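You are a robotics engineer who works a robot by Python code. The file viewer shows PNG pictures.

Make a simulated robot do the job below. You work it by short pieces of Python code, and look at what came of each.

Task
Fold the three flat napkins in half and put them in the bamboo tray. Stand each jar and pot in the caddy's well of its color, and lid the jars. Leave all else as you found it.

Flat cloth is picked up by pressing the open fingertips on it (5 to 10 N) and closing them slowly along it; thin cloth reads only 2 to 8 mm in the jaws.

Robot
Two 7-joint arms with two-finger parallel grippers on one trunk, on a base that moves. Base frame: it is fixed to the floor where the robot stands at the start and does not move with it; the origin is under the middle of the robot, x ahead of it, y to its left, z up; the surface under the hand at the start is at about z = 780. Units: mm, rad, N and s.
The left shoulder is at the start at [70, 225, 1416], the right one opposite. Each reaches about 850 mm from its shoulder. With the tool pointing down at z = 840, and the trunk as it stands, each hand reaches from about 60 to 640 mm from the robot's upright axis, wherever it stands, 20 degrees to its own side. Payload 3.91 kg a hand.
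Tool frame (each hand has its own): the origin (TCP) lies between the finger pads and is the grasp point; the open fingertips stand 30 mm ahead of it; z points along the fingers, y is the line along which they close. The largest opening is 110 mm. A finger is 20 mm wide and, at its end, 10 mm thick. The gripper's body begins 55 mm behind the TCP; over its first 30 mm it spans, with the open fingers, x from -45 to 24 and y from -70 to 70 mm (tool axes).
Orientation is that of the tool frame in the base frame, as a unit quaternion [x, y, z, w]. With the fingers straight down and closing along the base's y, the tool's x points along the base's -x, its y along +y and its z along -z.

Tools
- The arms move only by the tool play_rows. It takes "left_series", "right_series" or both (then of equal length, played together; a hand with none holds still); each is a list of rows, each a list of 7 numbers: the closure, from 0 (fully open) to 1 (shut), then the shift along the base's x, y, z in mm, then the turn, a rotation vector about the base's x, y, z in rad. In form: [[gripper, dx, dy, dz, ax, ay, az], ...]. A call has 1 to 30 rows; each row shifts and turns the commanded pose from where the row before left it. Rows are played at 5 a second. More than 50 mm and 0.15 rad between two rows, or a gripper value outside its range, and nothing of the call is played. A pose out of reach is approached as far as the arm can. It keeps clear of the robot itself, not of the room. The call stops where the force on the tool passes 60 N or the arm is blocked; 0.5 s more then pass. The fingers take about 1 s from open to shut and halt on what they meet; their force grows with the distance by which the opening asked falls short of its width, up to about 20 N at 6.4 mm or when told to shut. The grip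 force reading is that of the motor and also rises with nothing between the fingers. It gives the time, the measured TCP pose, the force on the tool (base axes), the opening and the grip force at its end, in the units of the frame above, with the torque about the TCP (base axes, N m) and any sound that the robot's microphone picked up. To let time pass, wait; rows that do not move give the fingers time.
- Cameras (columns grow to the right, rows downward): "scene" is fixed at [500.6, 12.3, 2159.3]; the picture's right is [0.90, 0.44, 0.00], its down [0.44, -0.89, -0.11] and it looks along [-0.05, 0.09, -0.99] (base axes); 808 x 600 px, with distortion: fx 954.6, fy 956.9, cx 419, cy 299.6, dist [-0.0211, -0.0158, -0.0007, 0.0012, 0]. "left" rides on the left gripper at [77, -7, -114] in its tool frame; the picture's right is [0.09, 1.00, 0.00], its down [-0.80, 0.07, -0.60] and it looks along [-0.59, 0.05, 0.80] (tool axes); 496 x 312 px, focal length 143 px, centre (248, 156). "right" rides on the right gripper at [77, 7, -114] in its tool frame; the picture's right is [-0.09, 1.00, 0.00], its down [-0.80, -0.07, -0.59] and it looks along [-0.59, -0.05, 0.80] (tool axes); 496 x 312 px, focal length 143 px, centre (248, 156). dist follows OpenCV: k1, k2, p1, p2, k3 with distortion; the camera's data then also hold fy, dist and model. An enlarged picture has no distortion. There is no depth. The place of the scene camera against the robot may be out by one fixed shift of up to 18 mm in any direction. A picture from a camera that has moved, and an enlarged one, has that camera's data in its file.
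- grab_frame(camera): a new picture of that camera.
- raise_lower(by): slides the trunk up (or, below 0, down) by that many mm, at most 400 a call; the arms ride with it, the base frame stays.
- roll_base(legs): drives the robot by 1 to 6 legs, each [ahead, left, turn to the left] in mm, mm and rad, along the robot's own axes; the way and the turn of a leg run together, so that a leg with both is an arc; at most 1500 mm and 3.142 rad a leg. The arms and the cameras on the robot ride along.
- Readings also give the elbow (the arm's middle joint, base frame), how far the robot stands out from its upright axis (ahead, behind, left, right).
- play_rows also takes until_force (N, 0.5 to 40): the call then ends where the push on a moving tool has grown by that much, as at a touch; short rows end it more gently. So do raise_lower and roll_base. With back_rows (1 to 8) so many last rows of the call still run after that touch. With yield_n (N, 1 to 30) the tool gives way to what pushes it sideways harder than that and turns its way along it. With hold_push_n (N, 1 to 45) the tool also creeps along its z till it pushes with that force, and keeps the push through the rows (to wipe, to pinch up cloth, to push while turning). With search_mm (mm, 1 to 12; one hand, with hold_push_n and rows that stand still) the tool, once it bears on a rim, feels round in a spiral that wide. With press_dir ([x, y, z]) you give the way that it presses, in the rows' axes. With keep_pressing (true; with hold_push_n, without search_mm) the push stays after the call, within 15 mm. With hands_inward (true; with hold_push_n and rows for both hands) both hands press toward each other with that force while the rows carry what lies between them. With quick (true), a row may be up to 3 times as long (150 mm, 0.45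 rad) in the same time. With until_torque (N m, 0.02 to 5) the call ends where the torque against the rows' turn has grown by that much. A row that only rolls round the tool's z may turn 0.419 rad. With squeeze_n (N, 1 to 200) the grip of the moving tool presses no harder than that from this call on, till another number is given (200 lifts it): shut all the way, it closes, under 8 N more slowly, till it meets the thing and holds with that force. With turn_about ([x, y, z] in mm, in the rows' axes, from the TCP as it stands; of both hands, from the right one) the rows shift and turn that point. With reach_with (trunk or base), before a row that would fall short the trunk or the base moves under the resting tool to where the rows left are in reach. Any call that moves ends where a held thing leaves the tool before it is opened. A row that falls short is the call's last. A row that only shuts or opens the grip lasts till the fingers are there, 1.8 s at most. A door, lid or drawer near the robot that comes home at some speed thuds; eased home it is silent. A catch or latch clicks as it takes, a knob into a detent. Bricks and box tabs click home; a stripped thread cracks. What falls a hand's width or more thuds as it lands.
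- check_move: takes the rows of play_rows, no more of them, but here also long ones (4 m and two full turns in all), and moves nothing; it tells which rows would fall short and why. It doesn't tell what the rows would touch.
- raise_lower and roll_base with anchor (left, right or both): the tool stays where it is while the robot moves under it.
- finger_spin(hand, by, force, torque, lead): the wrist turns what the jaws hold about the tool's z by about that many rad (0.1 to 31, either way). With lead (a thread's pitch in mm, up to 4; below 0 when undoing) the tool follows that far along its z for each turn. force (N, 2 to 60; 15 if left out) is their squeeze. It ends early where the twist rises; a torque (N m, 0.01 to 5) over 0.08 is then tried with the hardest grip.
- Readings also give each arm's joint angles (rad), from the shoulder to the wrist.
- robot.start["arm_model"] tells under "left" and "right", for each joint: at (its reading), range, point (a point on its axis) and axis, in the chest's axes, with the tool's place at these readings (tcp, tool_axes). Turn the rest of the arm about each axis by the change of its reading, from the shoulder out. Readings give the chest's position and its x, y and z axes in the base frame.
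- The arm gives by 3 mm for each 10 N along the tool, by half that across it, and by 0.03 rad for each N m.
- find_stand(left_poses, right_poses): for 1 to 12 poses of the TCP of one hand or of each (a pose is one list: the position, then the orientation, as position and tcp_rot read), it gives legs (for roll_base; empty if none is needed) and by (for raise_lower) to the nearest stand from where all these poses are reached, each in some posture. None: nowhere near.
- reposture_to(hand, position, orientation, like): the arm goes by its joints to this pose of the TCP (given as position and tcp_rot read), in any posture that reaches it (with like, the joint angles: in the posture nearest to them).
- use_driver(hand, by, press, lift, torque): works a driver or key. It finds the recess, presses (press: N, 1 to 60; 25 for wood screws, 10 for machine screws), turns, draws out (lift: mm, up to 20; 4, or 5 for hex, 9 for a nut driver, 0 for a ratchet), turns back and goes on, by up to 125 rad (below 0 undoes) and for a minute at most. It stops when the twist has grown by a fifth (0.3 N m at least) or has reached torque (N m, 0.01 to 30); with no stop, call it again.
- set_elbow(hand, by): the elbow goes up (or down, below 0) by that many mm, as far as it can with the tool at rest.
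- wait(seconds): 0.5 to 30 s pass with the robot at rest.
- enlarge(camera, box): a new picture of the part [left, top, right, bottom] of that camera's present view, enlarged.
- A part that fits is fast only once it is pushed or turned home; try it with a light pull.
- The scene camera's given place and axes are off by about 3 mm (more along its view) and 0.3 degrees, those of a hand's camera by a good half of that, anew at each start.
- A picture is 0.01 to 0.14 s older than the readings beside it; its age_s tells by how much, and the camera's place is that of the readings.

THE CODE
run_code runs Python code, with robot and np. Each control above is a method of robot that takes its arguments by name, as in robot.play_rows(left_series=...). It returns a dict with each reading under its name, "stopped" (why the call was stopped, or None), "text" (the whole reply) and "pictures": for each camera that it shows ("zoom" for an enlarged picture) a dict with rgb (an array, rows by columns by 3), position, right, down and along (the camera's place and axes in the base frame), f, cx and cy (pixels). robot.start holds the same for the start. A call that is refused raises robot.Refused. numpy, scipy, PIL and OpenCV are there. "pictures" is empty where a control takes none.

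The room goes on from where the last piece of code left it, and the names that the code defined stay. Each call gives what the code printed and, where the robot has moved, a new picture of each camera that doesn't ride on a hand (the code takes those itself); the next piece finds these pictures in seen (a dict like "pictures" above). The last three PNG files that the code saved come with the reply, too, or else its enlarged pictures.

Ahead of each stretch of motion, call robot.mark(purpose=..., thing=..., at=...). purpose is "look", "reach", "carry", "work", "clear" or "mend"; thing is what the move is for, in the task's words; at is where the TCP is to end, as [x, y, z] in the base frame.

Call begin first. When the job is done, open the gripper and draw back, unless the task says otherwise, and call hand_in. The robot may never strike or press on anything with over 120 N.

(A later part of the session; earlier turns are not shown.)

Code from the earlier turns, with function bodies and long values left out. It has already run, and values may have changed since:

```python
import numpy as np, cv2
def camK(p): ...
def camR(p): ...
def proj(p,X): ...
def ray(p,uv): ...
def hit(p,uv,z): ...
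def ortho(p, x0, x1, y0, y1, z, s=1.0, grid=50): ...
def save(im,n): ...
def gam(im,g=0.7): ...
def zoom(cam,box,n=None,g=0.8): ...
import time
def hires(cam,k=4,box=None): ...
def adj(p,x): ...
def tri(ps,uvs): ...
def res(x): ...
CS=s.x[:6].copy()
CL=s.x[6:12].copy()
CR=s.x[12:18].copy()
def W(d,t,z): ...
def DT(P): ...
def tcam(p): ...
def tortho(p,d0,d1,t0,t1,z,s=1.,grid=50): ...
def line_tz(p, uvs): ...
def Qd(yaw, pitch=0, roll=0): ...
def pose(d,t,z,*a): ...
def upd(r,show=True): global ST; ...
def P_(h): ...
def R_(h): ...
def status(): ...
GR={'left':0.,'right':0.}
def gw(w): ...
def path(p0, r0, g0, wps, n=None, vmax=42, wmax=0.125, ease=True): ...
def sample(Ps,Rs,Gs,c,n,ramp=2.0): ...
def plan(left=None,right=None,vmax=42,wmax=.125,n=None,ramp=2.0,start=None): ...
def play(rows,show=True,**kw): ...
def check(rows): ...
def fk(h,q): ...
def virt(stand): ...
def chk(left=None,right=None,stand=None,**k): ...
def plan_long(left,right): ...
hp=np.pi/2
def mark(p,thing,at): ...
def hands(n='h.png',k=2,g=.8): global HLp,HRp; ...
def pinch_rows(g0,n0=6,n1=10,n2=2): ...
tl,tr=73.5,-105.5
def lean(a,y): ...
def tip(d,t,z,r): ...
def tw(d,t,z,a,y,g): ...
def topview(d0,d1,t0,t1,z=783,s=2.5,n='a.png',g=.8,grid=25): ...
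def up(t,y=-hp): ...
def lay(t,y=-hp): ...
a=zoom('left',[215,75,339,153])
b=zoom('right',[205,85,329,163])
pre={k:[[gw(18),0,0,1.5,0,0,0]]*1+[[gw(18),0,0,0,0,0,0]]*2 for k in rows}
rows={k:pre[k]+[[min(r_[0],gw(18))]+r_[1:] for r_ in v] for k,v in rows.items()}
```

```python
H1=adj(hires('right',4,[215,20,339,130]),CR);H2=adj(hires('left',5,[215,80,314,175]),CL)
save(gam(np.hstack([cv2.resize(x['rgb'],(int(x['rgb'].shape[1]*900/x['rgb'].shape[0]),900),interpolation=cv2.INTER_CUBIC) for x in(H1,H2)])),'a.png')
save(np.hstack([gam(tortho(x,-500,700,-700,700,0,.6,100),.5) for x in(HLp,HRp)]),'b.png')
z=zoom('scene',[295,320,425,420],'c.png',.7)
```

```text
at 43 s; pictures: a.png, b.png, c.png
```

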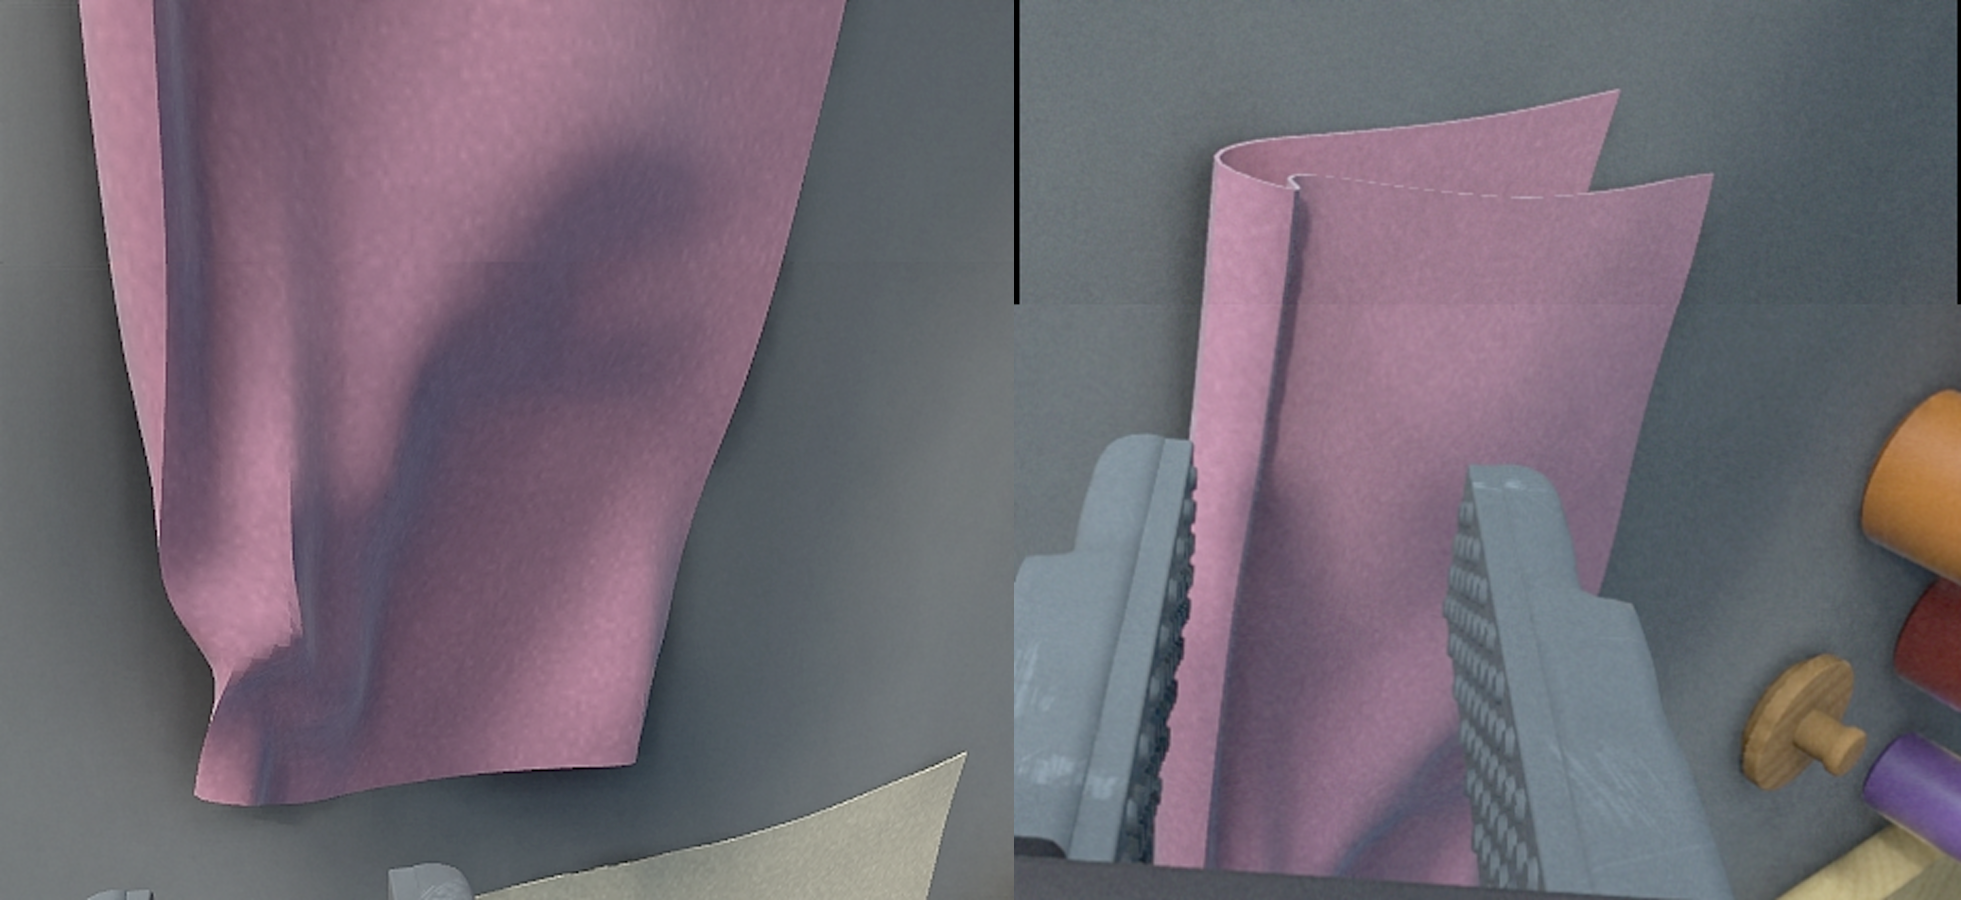

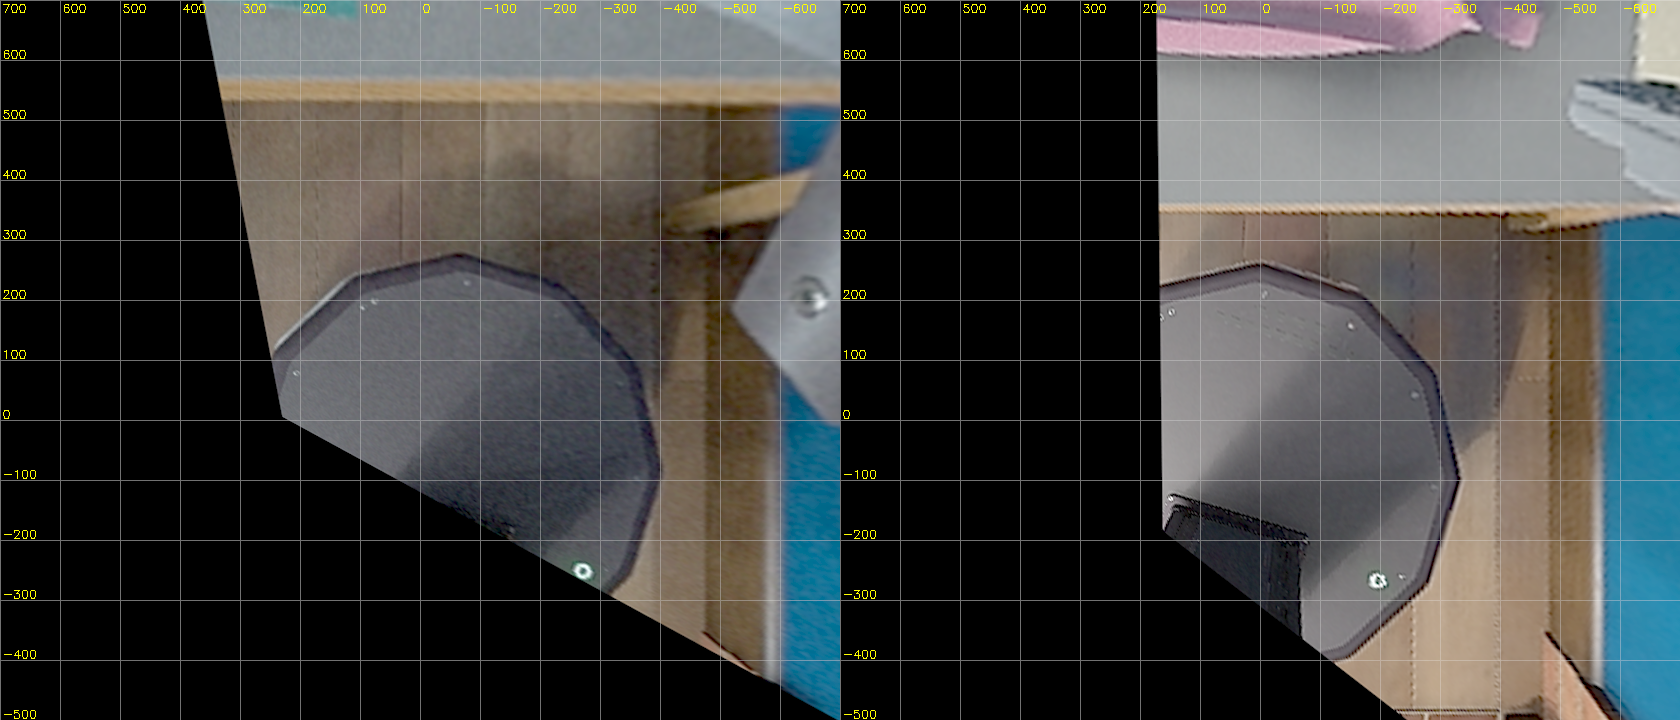

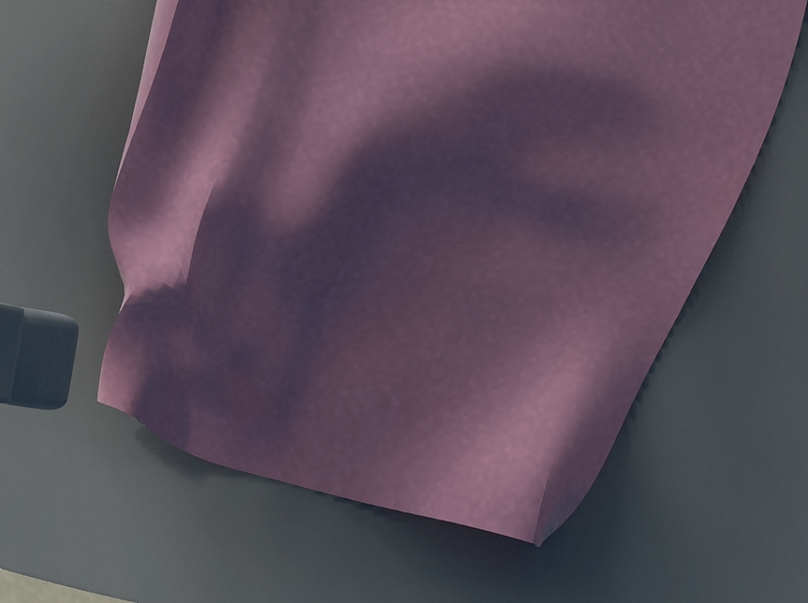

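```python
k=H1['rgb'].shape[0]/900
zs=adj(z,CS)
for n_,a,b in(('corner hump',(636,762),(538,545)),('fold end',(196,797),(98,402)),('notch',(215,700),(124,300))):
    print(n_,DT(tri([H1,zs],[np.array(a)*k,b])).round(1))
k2=H2['rgb'].shape[0]/900;x0=int(H1['rgb'].shape[1]*900/H1['rgb'].shape[0])
for n_,a in(('bottom corner',(1619,90)),('top corner',(1713,174))):
    print(n_,DT(hit(H2,[((a[0]-x0)*k2,a[1]*k2)],782)).round(1))
H3=adj(hires('left',6,[235,135,318,186]),CL);save(gam(cv2.resize(H3['rgb'],None,fx=2,fy=2,interpolation=cv2.INTER_CUBIC)),'a.png')
```

```text
corner hump [ 442.1 -150.4  793.2]
fold end [ 334.5 -133.4  790.7]
notch [ 337.  -110.5  802.7]
bottom corner [[447.1 114.6 782. ]]
top corner [[487.2  94.  782. ]]
at 43 s; pictures: a.png
```

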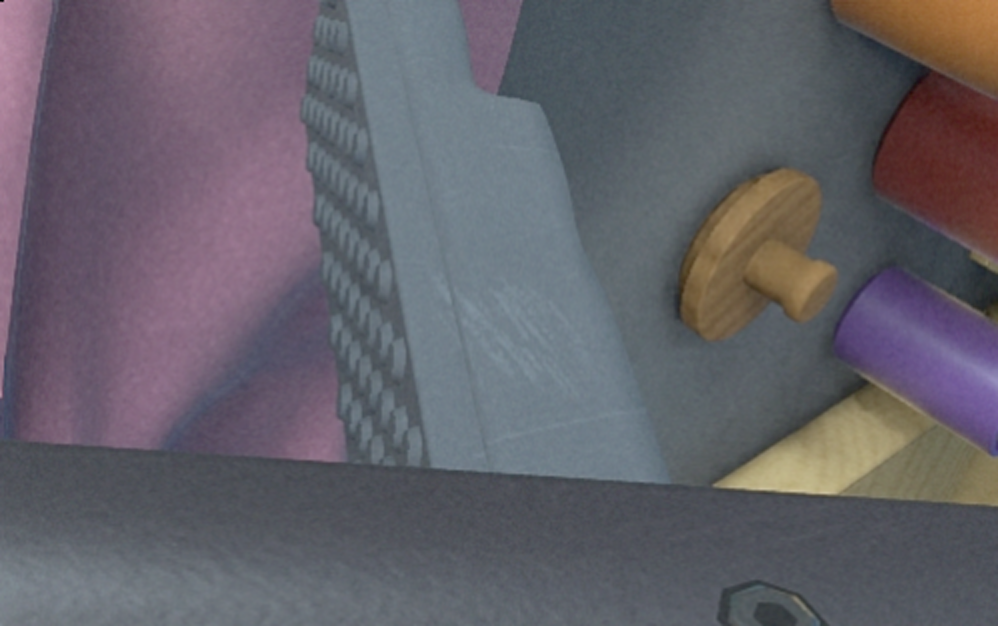

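```python
def foldpath(d0,t0,d1,t1,y=-hp,zl=797,a1=.6):
    L=d0-d1
    f=lambda u:(d0-u*L,t0+u*(t1-t0))
    return [tw(*f(.06),815,0,y,1),tw(*f(.22),846,.1,y,1),tw(*f(.5),858,.28,y,1),tw(*f(.8),838,.48,y,1),tw(*f(1),zl,a1,y,1)]
for st in[(30,-70,-35,1236),(30,-100,-30,1256),(20,-40,-40,1186),(0,-130,-22,1266)]:
    stand=(st[0],st[1],np.radians(st[2]),st[3]);print(st)
    chk([(W(542,-208,860),Qd(-hp),.6),(W(542,-208,811),Qd(-hp),.6)]+foldpath(542,-208,372,-203),[(W(542,-405,860),Qd(-hp),.6),(W(542,-405,811),Qd(-hp),.6)]+foldpath(542,-405,372,-398),stand=stand)
```

```text
(30, -70, -35, 1236)
25 left hand would fall short: row 20, 21, 22, 23, 24, 25 (row 20: the arm would meet the robot's body; short by 22.0 mm and 0.07 rad; another posture of the arm reaches the last pose; with reach_with the robot looks for a place from which the rows are in reach)
right hand would fall short: row 18, 19, 20, 21, 22 (row 18: the arm would meet the robot's body; short by 9.0 mm and 0.035 rad; another posture of the arm reaches the last pose; with reach_with the robot looks for a place from which the rows are in reach)
(30, -100, -30, 1256)
23 left hand would fall short: row 19, 20, 21, 22, 23 (row 19: the arm would meet the robot's body; short by 20.0 mm and 0.07 rad; another posture of the arm reaches the last pose; with reach_with the robot looks for a place from which the rows are in reach)
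right hand would fall short: row 16, 17, 18, 19 (row 16: the arm would meet the robot's body; short by 9.0 mm and 0.017 rad; another posture of the arm reaches the last pose; with reach_with the robot looks for a place from which the rows are in reach)
(20, -40, -40, 1186)
28 left hand would fall short: row 6, 7, 8, 9, 10, 11, 12, 13, 14, 15, 24, 25, 26, 27, 28 (row 6: the arm would meet the robot's body; short by 31.0 mm and 0.052 rad; another posture of the arm reaches the last pose; with reach_with the robot looks for a place from which the rows are in reach)
right hand would fall short: row 7, 8, 9, 10, 11, 12, 14 (row 7: the arm would meet the robot's body; short by 27.0 mm and 0.035 rad; another posture of the arm reaches the last pose; with reach_with the robot looks for a place from which the rows are in reach)
(0, -130, -22, 1266)
23 left hand would fall short: row 21, 22 (row 21: the arm would meet the robot's body; short by 9.0 mm and 0.017 rad; another posture of the arm reaches the last pose; with reach_with the robot looks for a place from which the rows are in reach)
at 43 s; pictures: scene
```

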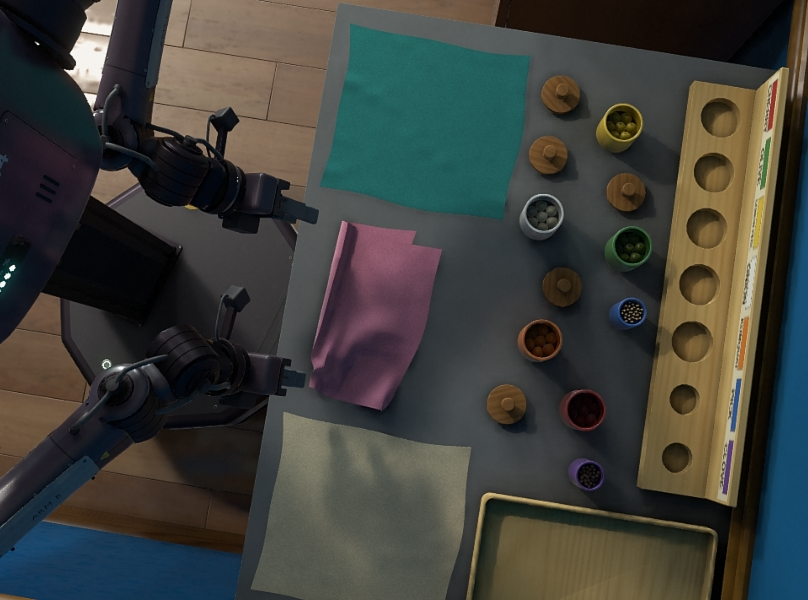

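```python
def chk2(pre,fine,stand=None,vmax=15,npre=8):
    v=virt(stand) if stand is not None else (lambda *a:a)
    pre={h:[v(*w) for w in ws] for h,ws in pre.items()};fine={h:[v(*w) for w in ws] for h,ws in fine.items()}
    a={h+'_series':sample(*path(P_(h),R_(h),GR[h],ws),npre,0) for h,ws in pre.items()}
    if fine:
        b=plan(**fine,vmax=vmax,start={h:(pre[h][-1][0],pre[h][-1][1],1.) for h in pre},ramp=2)
        if len(next(iter(b.values())))>30-npre:
            b={h+'_series':sample(*path(pre[h][-1][0],pre[h][-1][1],1.,ws),30-npre,0) for h,ws in fine.items()}
        a={k:a[k]+b[k] for k in a}
    t=check(a)
    import re
    print(len(next(iter(a.values()))),re.sub('; with reach_with[^)]*','',t))
for st in[(0,-110,-25,1316),(-20,-110,-25,1296),(0,-130,-22,1316),(0,-90,-28,1296)]:
  for a1 in(.6,.45):
    stand=(st[0],st[1],np.radians(st[2]),st[3]);print(st,a1)
    chk2(dict(left=[(W(542,-208,860),Qd(-hp),.6),(W(542,-208,811),Qd(-hp),.6)],right=[(W(542,-405,860),Qd(-hp),.6),(W(542,-405,811),Qd(-hp),.6)]),dict(left=foldpath(542,-208,372,-203,a1=a1),right=foldpath(542,-405,372,-398,a1=a1)),stand)
```

```text
(0, -110, -25, 1316) 0.6
26 every row is in reach
(0, -110, -25, 1316) 0.45
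26 every row is in reach
(-20, -110, -25, 1296) 0.6
26 right hand would fall short: row 8 (row 8: the arm is stretched; short by 8.0 mm and 0.0 rad; another posture of the arm reaches the last pose)
(-20, -110, -25, 1296) 0.45
26 right hand would fall short: row 8 (row 8: the arm is stretched; short by 8.0 mm and 0.0 rad; another posture of the arm reaches the last pose)
(0, -130, -22, 1316) 0.6
26 every row is in reach
(0, -130, -22, 1316) 0.45
26 every row is in reach
(0, -90, -28, 1296) 0.6
26 every row is in reach
(0, -90, -28, 1296) 0.45
26 every row is in reach
at 43 s; pictures: scene
```

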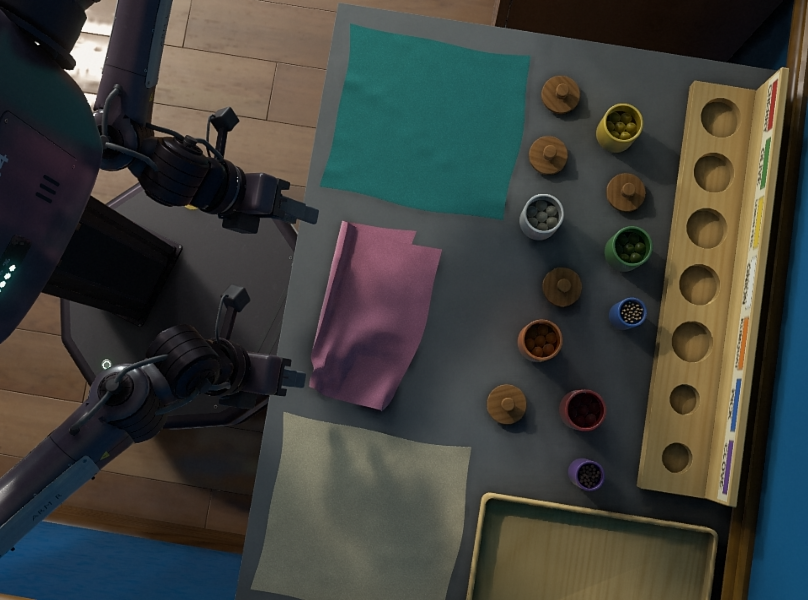

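```python
rows=plan(left=[(W(420,74,870),Qd(-hp),gw(30)),(W(467,70,835),Qd(-hp),None),(W(467,70,815),Qd(-hp),None)],right=[(W(420,-85,875),Qd(-.45),gw(40)),(W(460,-66,835),Qd(0),None),(W(460,-66,815),Qd(0),None)],ramp=3,vmax=30)
print(len(rows['left_series']),check(rows))
```

```text
16 right hand would fall short: row 15, 16 (row 15: the arm would meet the robot's body; short by 6.0 mm and 0.017 rad; the last pose is in reach with the trunk moved by -50.0 mm; with reach_with the robot looks for a place from which the rows are in reach)
at 43 s; pictures: scene
```

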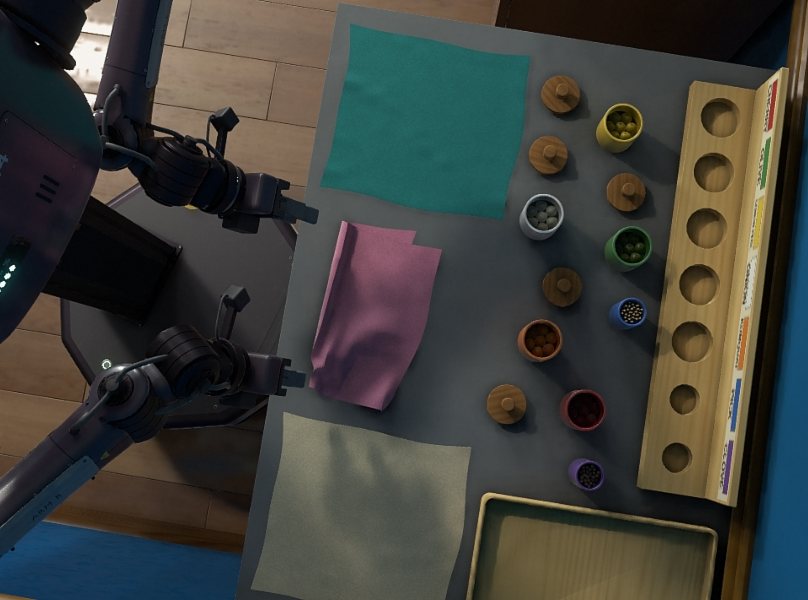

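```python
rows=plan(left=[(W(467,70,915),Qd(-hp),gw(30))],right=[(W(460,-68,915),Qd(0),gw(40))],ramp=3,vmax=30)
print(len(rows['left_series']),check(rows))
chk2(dict(left=[(W(467,70,811),Qd(-hp),.6)],right=[(W(460,-68,811),Qd(0),.6)]),dict(left=[(W(450,74,850),Qd(-hp),1),(W(400,80,875),Qd(-hp),1),(W(427,82,816),Qd(-hp),1)],right=[(W(443,-64,850),Qd(0),1),(W(395,-58,875),Qd(0),1),(W(422,-56,816),Qd(0),1)]),(1,-2,np.radians(-17.2),1316),npre=12)
```

```text
15 every row is in reach
25 every row is in reach
at 43 s; pictures: scene
```

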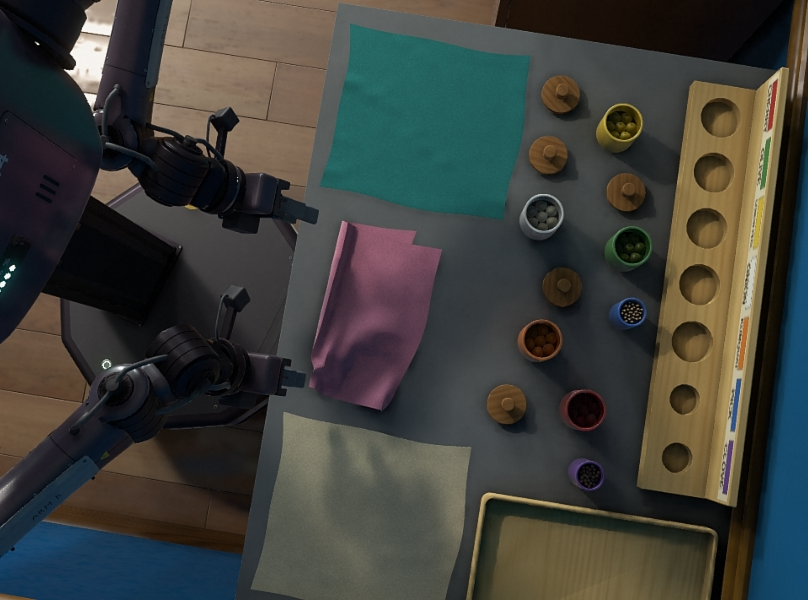

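```python
mark('mend','pink napkin',W(460,-68,815))
r=play(rows)
r=upd(robot.raise_lower(by=-97))
hands()
a=zoom('left',[190,75,314,153]);b=zoom('right',[170,60,330,160])
save(gam(cv2.resize(np.vstack([a['rgb'],b['rgb']]),None,fx=1.8,fy=1.8,interpolation=cv2.INTER_CUBIC)),'a.png')
```

```text
t 47.1 stopped None base dt [ 1. -2.] head -17.2 chest z 1415.6
  left [468.1  70.1 914.5] yaw -89.9 z [ 0.003  0.002 -1.   ] w 30.1 g 0.2 F [0.1 0.8 0.4] elb [ 129.  195. 1115.] q [-0.08 -0.    0.    1.68 -0.31 -1.6  -0.96]
  right [460.9 -68.5 914.5] yaw 0.0 z [ 0.  0. -1.] w 39.3 g 0.0 F [ 1.8 -1.3  1.1] elb [ 212. -245. 1203.] q [ 0.73 -0.13 -0.93  0.84 -1.26 -1.05  1.75]
t 48.8 stopped None base dt [ 1. -2.] head -17.2 chest z 1318.4
  left [467.3  70.2 818.7] yaw -89.7 z [ 0.003  0.002 -1.   ] w 30.1 g 0.0 F [-0.3  2.   0.6] elb [ 129.  194. 1018.] q [-0.08 -0.01  0.02  1.69 -0.35 -1.6  -0.93]
  right [460.8 -68.4 818.6] yaw 0.0 z [ 0.002 -0.    -1.   ] w 39.3 g 0.2 F [ 1.8 -2.   0.4] elb [ 214. -246. 1107.] q [ 0.74 -0.12 -0.94  0.84 -1.27 -1.04  1.77]
at 49 s; pictures: scene, h.png, a.png
```

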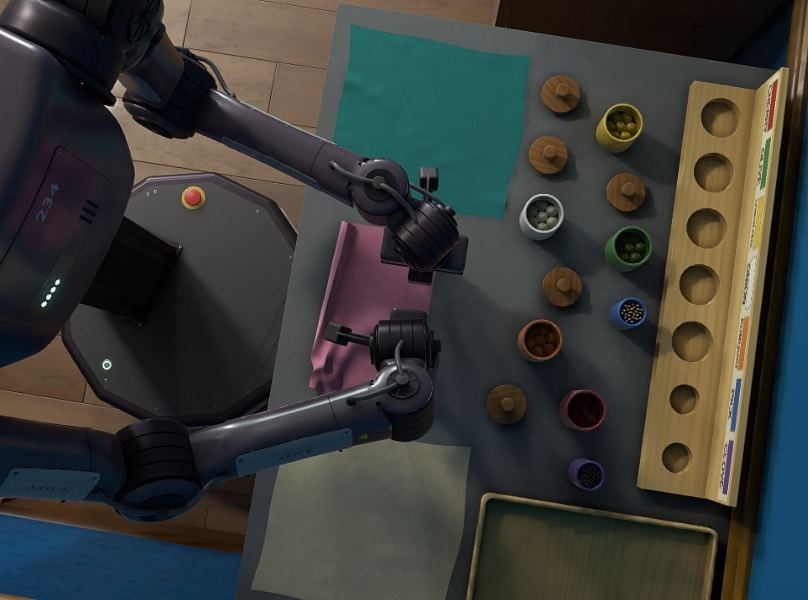

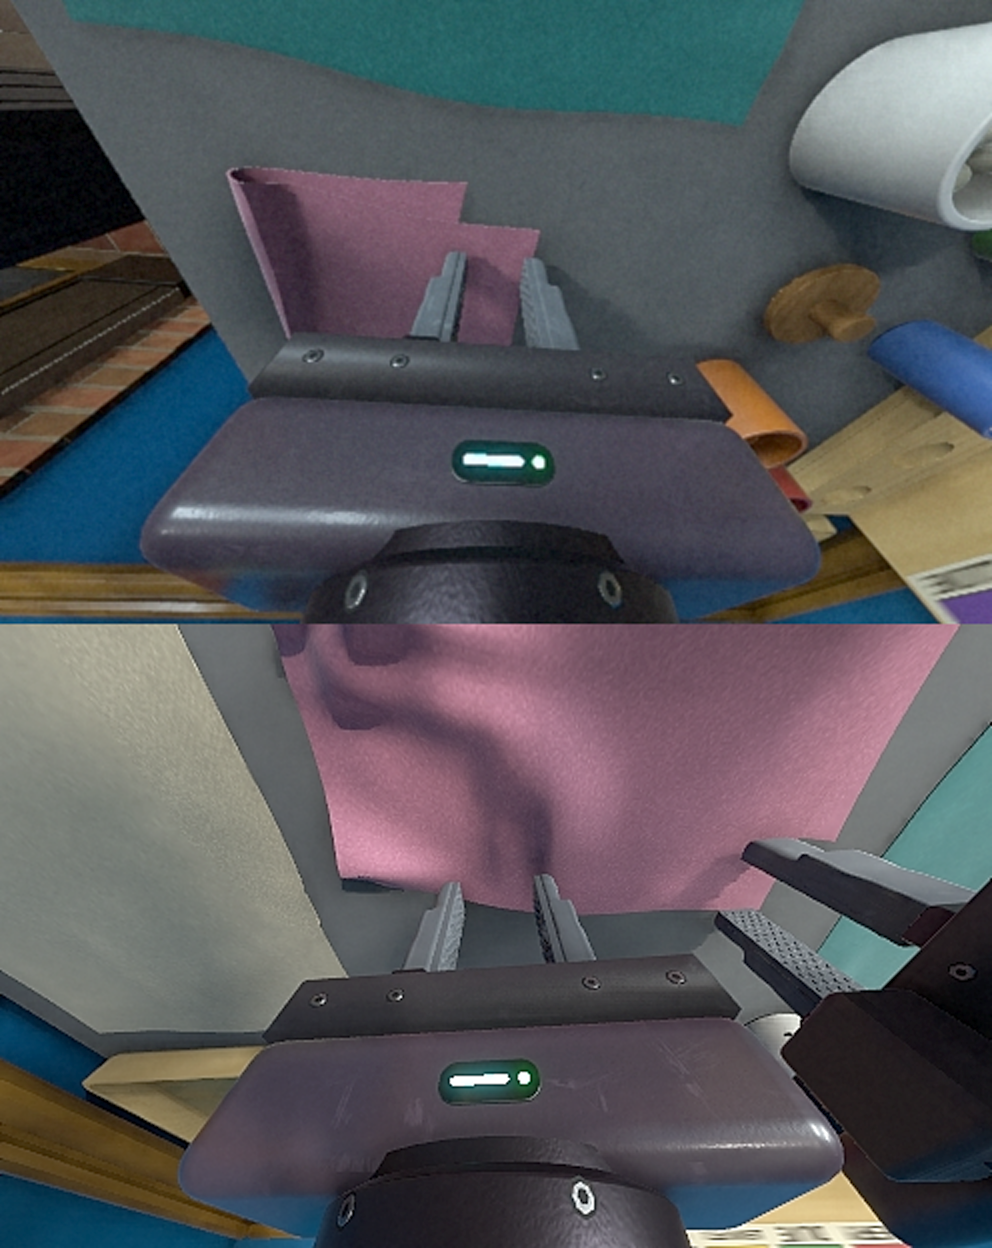

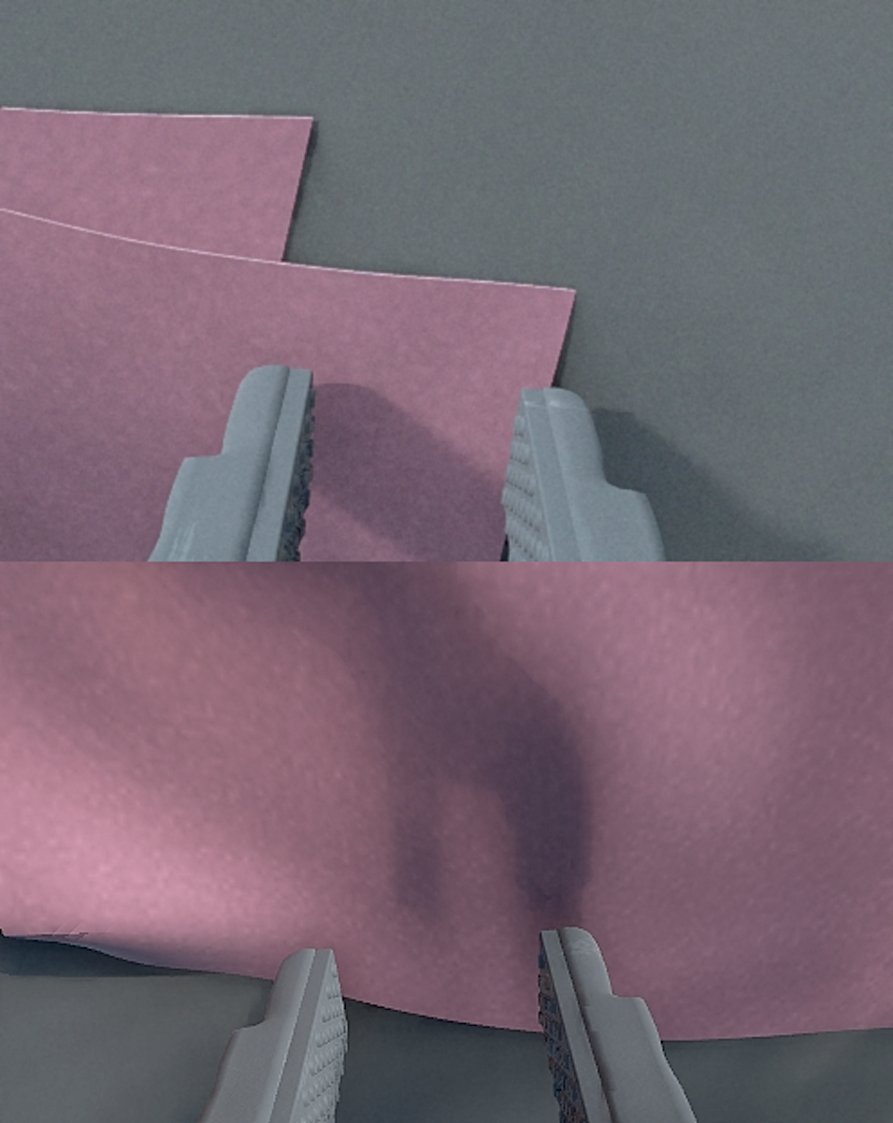

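```python
def pinch(w0,shift=(0,0,0),n0=4,step=9):
    g0=gw(w0);s=list(map(float,shift))
    rows=[[g0]+s+[0,0,0]]+[[g0,0,0,0,0,0,0]]*n0
    return rows
def closing(w0,n): return [[gw(w),0,0,0,0,0,0] for w in np.linspace(w0,11,n+1)[1:]]+[[1,0,0,0,0,0,0]]*2
rows={'left_series':pinch(30,W(-3,0,-4))+closing(30,3),'right_series':pinch(40,W(-2,0,-4))+closing(40,3)}
r=play(rows,hold_push_n=6)
a=zoom('left',[190,75,314,153]);b=zoom('right',[190,75,314,153])
save(gam(cv2.resize(np.vstack([a['rgb'],b['rgb']]),None,fx=1.8,fy=1.8,interpolation=cv2.INTER_CUBIC)),'a.png')
```

```text
t 56.5 stopped None base dt [ 1. -2.] head -17.2 chest z 1318.5
  left [464.6  68.5 811.3] yaw -90.0 z [ 0.005 -0.004 -1.   ] w 2.1 g 5.8 F [-0.8 -2.2  5.4] elb [ 127.  195. 1018.] q [-0.09 -0.    0.01  1.67 -0.35 -1.57 -0.93]
  right [458.6 -65.5 811.2] yaw -0.1 z [-0.001  0.006 -1.   ] w 5.5 g 2.8 F [2.4 2.1 5.5] elb [ 213. -244. 1106.] q [ 0.73 -0.13 -0.95  0.82 -1.23 -1.02  1.74]
at 57 s; pictures: scene, a.png
```

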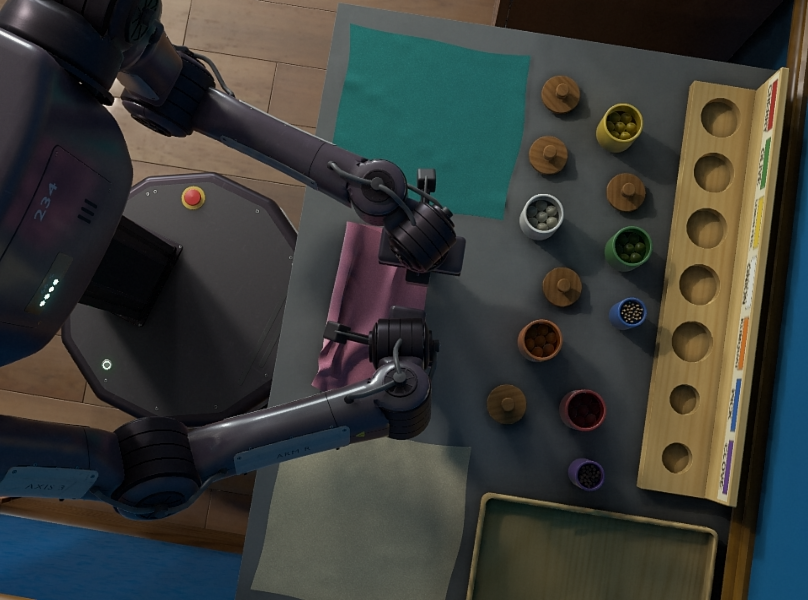

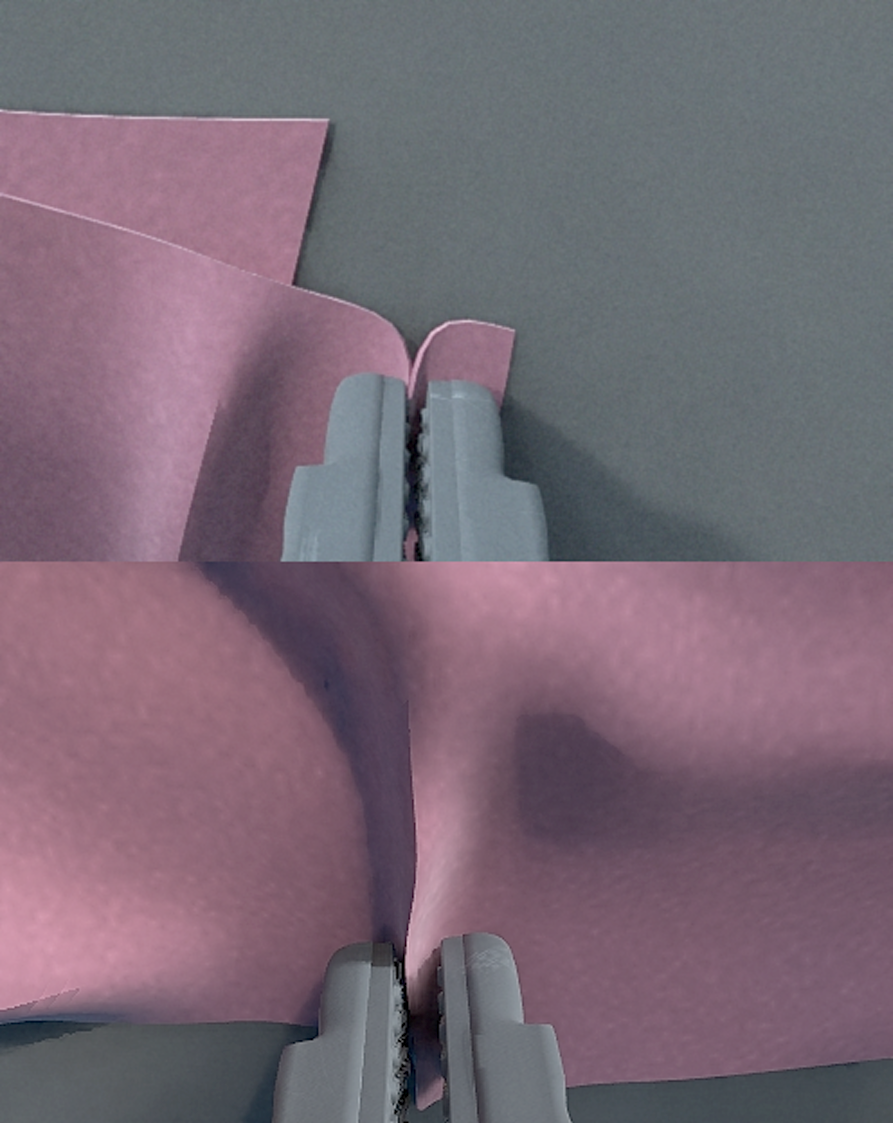

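```python
r=play({'left_series':[[1,0,0,2.5,0,0,0],[1,0,0,0,0,0,0]],'right_series':[[1,0,0,2.5,0,0,0],[1,0,0,0,0,0,0]]})
b=zoom('right',[190,75,314,153],'a.png')
```

```text
t 57.0 stopped None base dt [ 1. -2.] head -17.2 chest z 1318.3
  left [464.8  68.6 811.4] yaw -90.0 z [ 0.002 -0.003 -1.   ] w 1.8 g 5.1 F [-0.7 -2.6  2.1] elb [ 127.  195. 1018.] q [-0.09 -0.    0.01  1.67 -0.36 -1.58 -0.93]
  right [458.7 -65.5 811.3] yaw -0.1 z [-0.001  0.006 -1.   ] w 5.5 g 3.2 F [2.4 2.6 1.6] elb [ 213. -244. 1105.] q [ 0.73 -0.13 -0.95  0.82 -1.24 -1.03  1.74]
at 57 s; pictures: scene, a.png
```

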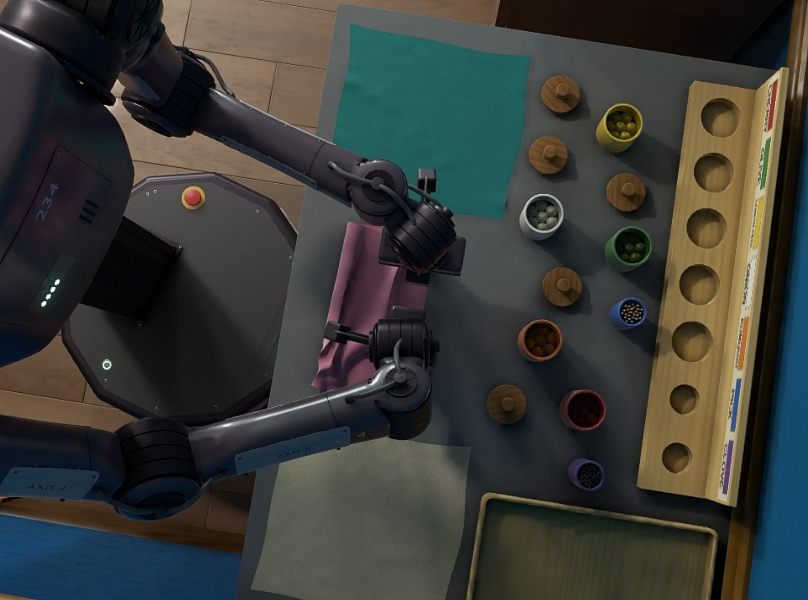

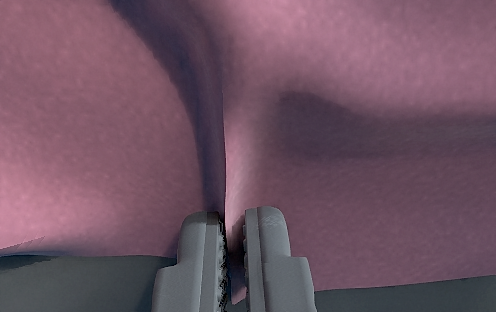

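```python
rows=plan(left=[(W(452,72,850),Qd(-hp),1),(W(398,78,882),Qd(-hp),1)],right=[(W(446,-62,850),Qd(0),1),(W(392,-57,882),Qd(0),1)],vmax=15,ramp=2)
print(len(rows['left_series']),check(rows))
r=play(rows);hands()
p=topview(300,540,-180,150,s=3)
```

```text
9 every row is in reach
t 60.7 stopped None base dt [ 1. -2.] head -17.2 chest z 1319.6
  left [397.8  77.3 880.9] yaw -89.9 z [ 0.006 -0.005 -1.   ] w 1.8 g 5.6 F [ 1.3 -2.6  0. ] elb [  59.  193. 1028.] q [-0.3  -0.08  0.02  2.05 -0.39 -1.75 -0.93]
  right [391.7 -57.1 882. ] yaw 0.0 z [ 0.002 -0.    -1.   ] w 5.3 g 2.4 F [1.7 3.5 0.8] elb [ 280. -307. 1234.] q [ 1.3   0.02 -1.83  1.42 -1.26 -0.23  2.67]
at 61 s; pictures: scene, h.png, a.png
```

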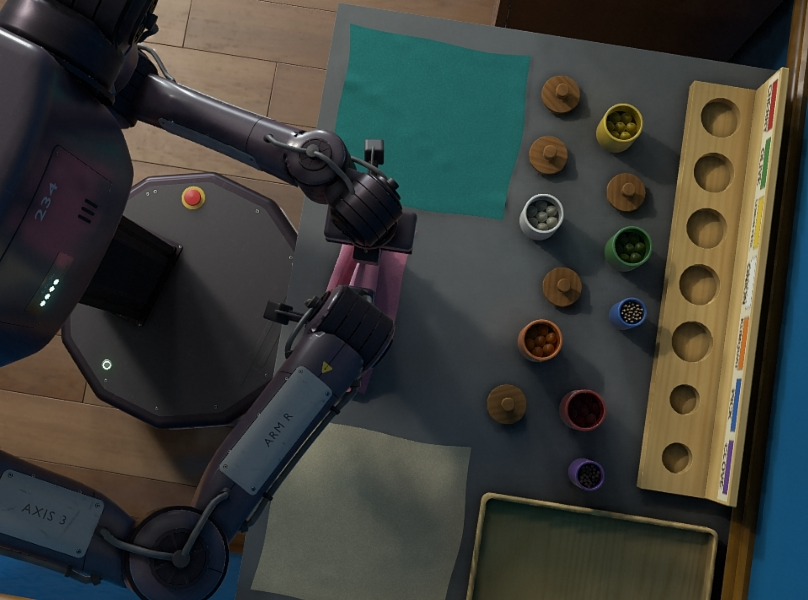

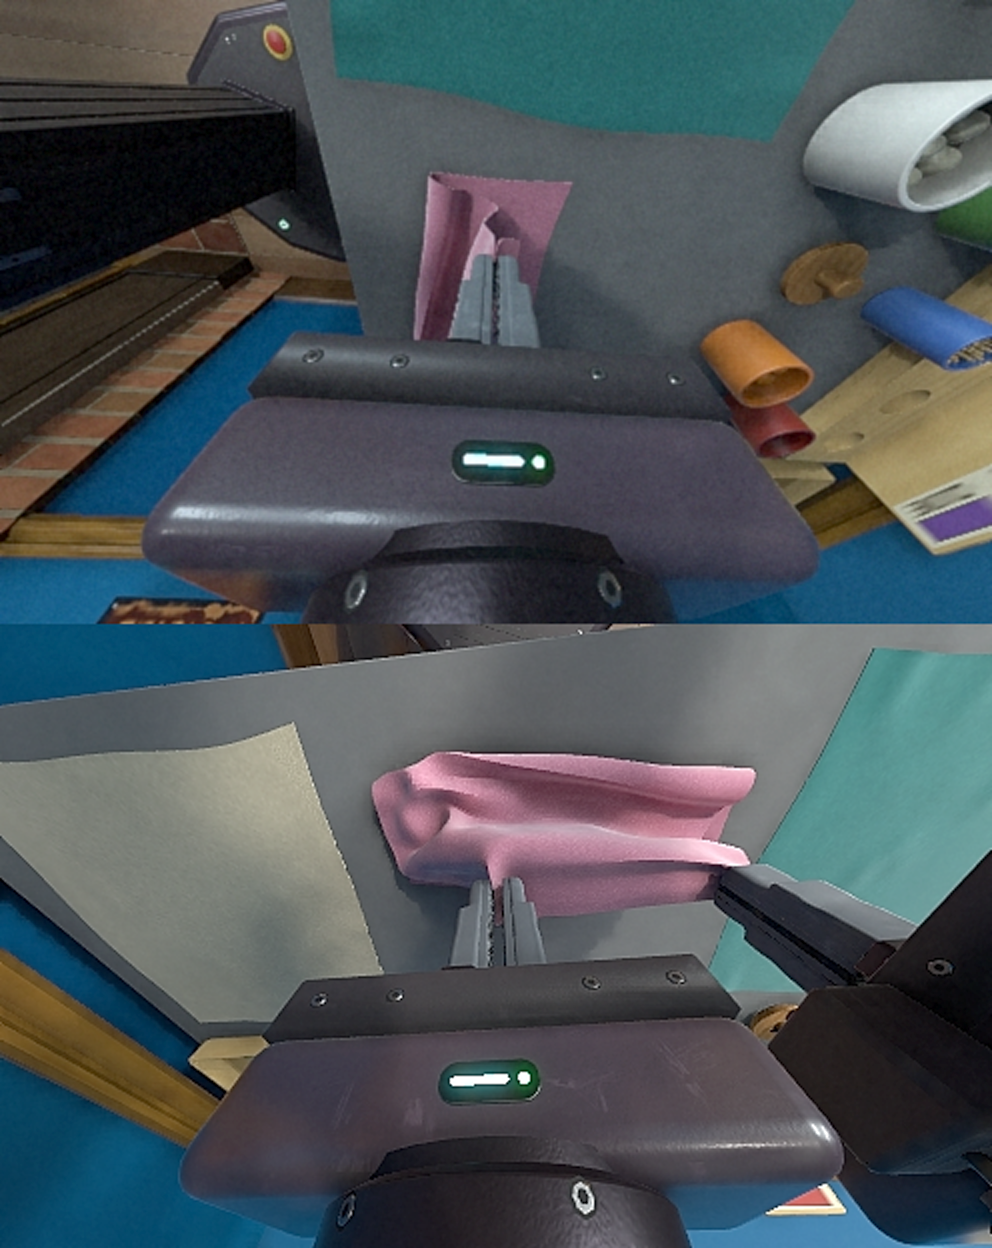

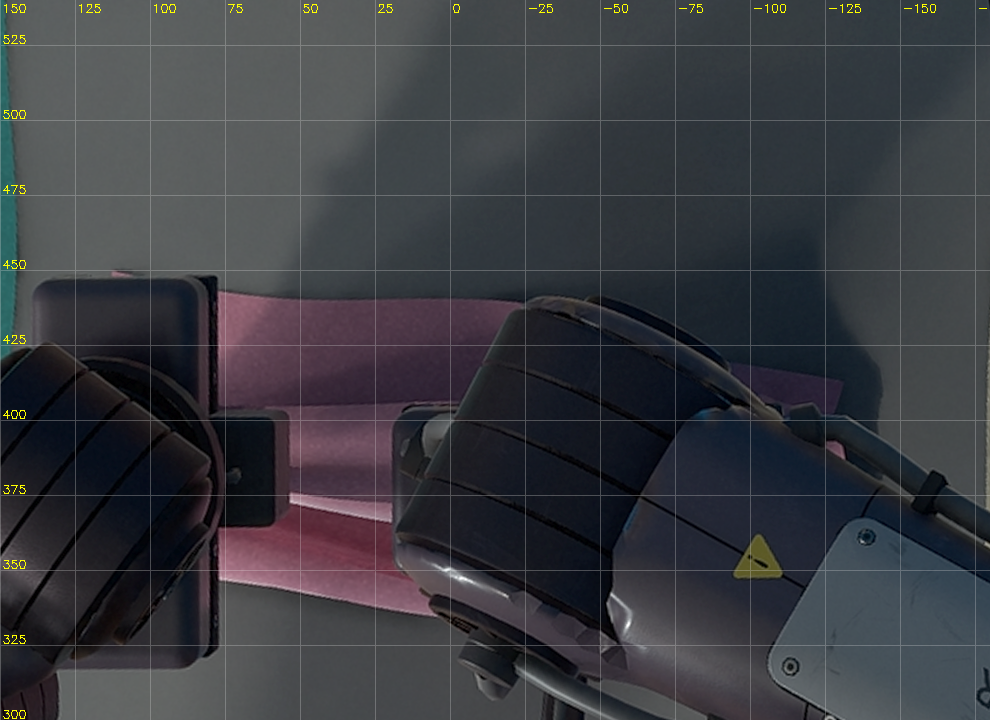

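```python
H1=hires('right',4,[170,50,390,160]);save(gam(cv2.resize(H1['rgb'],None,fx=1.6,fy=1.6,interpolation=cv2.INTER_CUBIC),1.1),'a.png')
a=zoom('left',[190,75,314,153]);save(gam(cv2.resize(a['rgb'],None,fx=2,fy=2,interpolation=cv2.INTER_CUBIC)),'b.png')
```

```text
at 61 s; pictures: a.png, b.png
```

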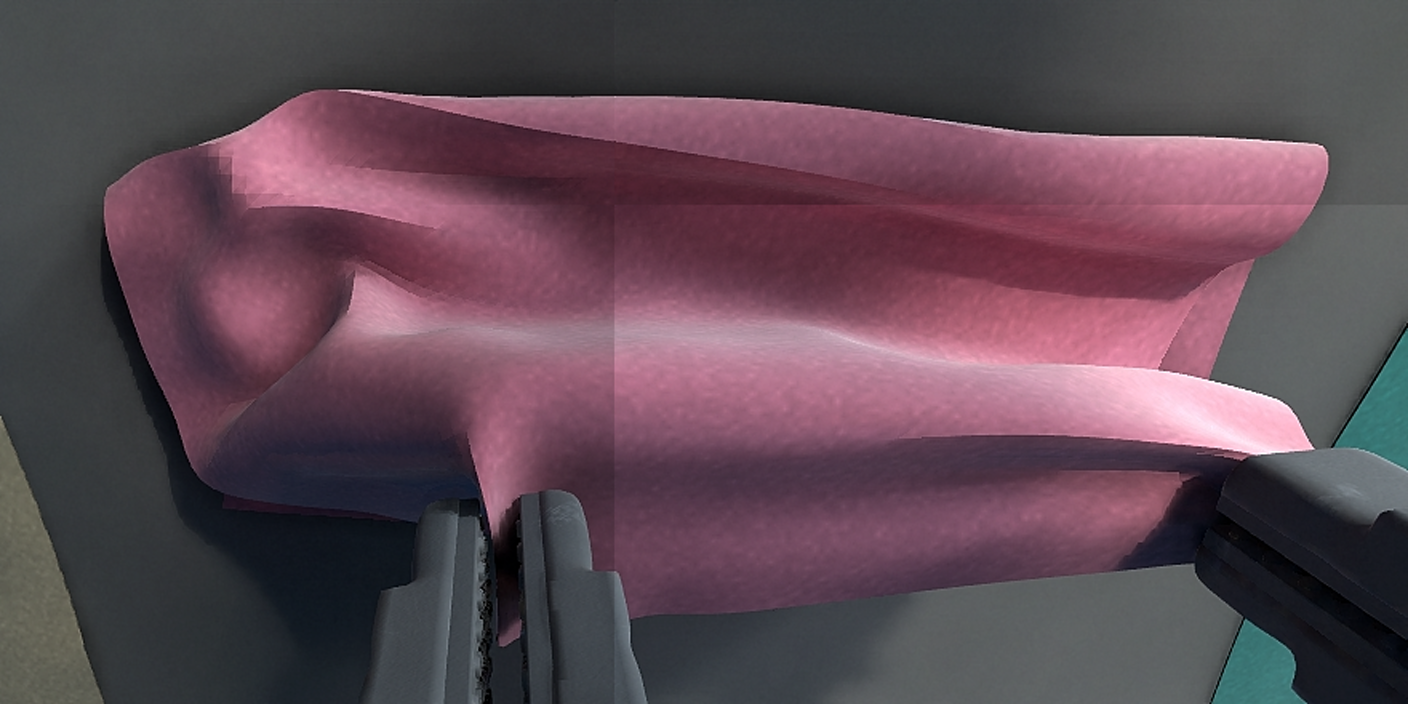

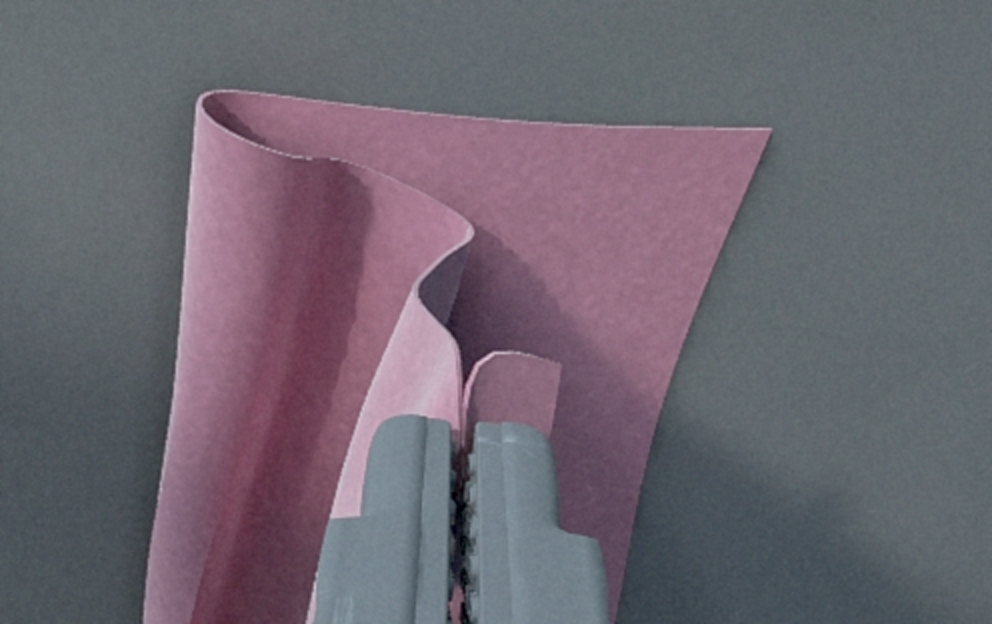

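```python
def two(pts,yl=-hp,yr=0,tl=62,tr=-72,dd=-6):
    return dict(left=[(W(d,tl,z),Qd(yl),1) for d,z in pts],right=[(W(d+dd,tr,z),Qd(yr),1) for d,z in pts])
rows=plan(**two([(440,930),(520,965)]),vmax=20);print(len(rows['left_series']),check(rows))
for yr in(0,.4):
  chk2(two([(440,1030),(520,1065)],yr=yr),two([(500,1030),(420,985),(385,930),(420,875),(490,818)],yr=yr),(1,-2,np.radians(-17.2),1419),npre=7)
```

```text
9 every row is in reach
30 right hand would fall short: row 28, 29, 30 (row 28: the arm would meet the robot's body; short by 3.0 mm and 0.0 rad; the last pose is in reach with the trunk moved by -100.0 mm)
30 right hand would fall short: row 29, 30 (row 29: the arm would meet the robot's body; short by 16.0 mm and 0.0 rad; the last pose is in reach with the trunk moved by -100.0 mm)
at 61 s; pictures: scene
```

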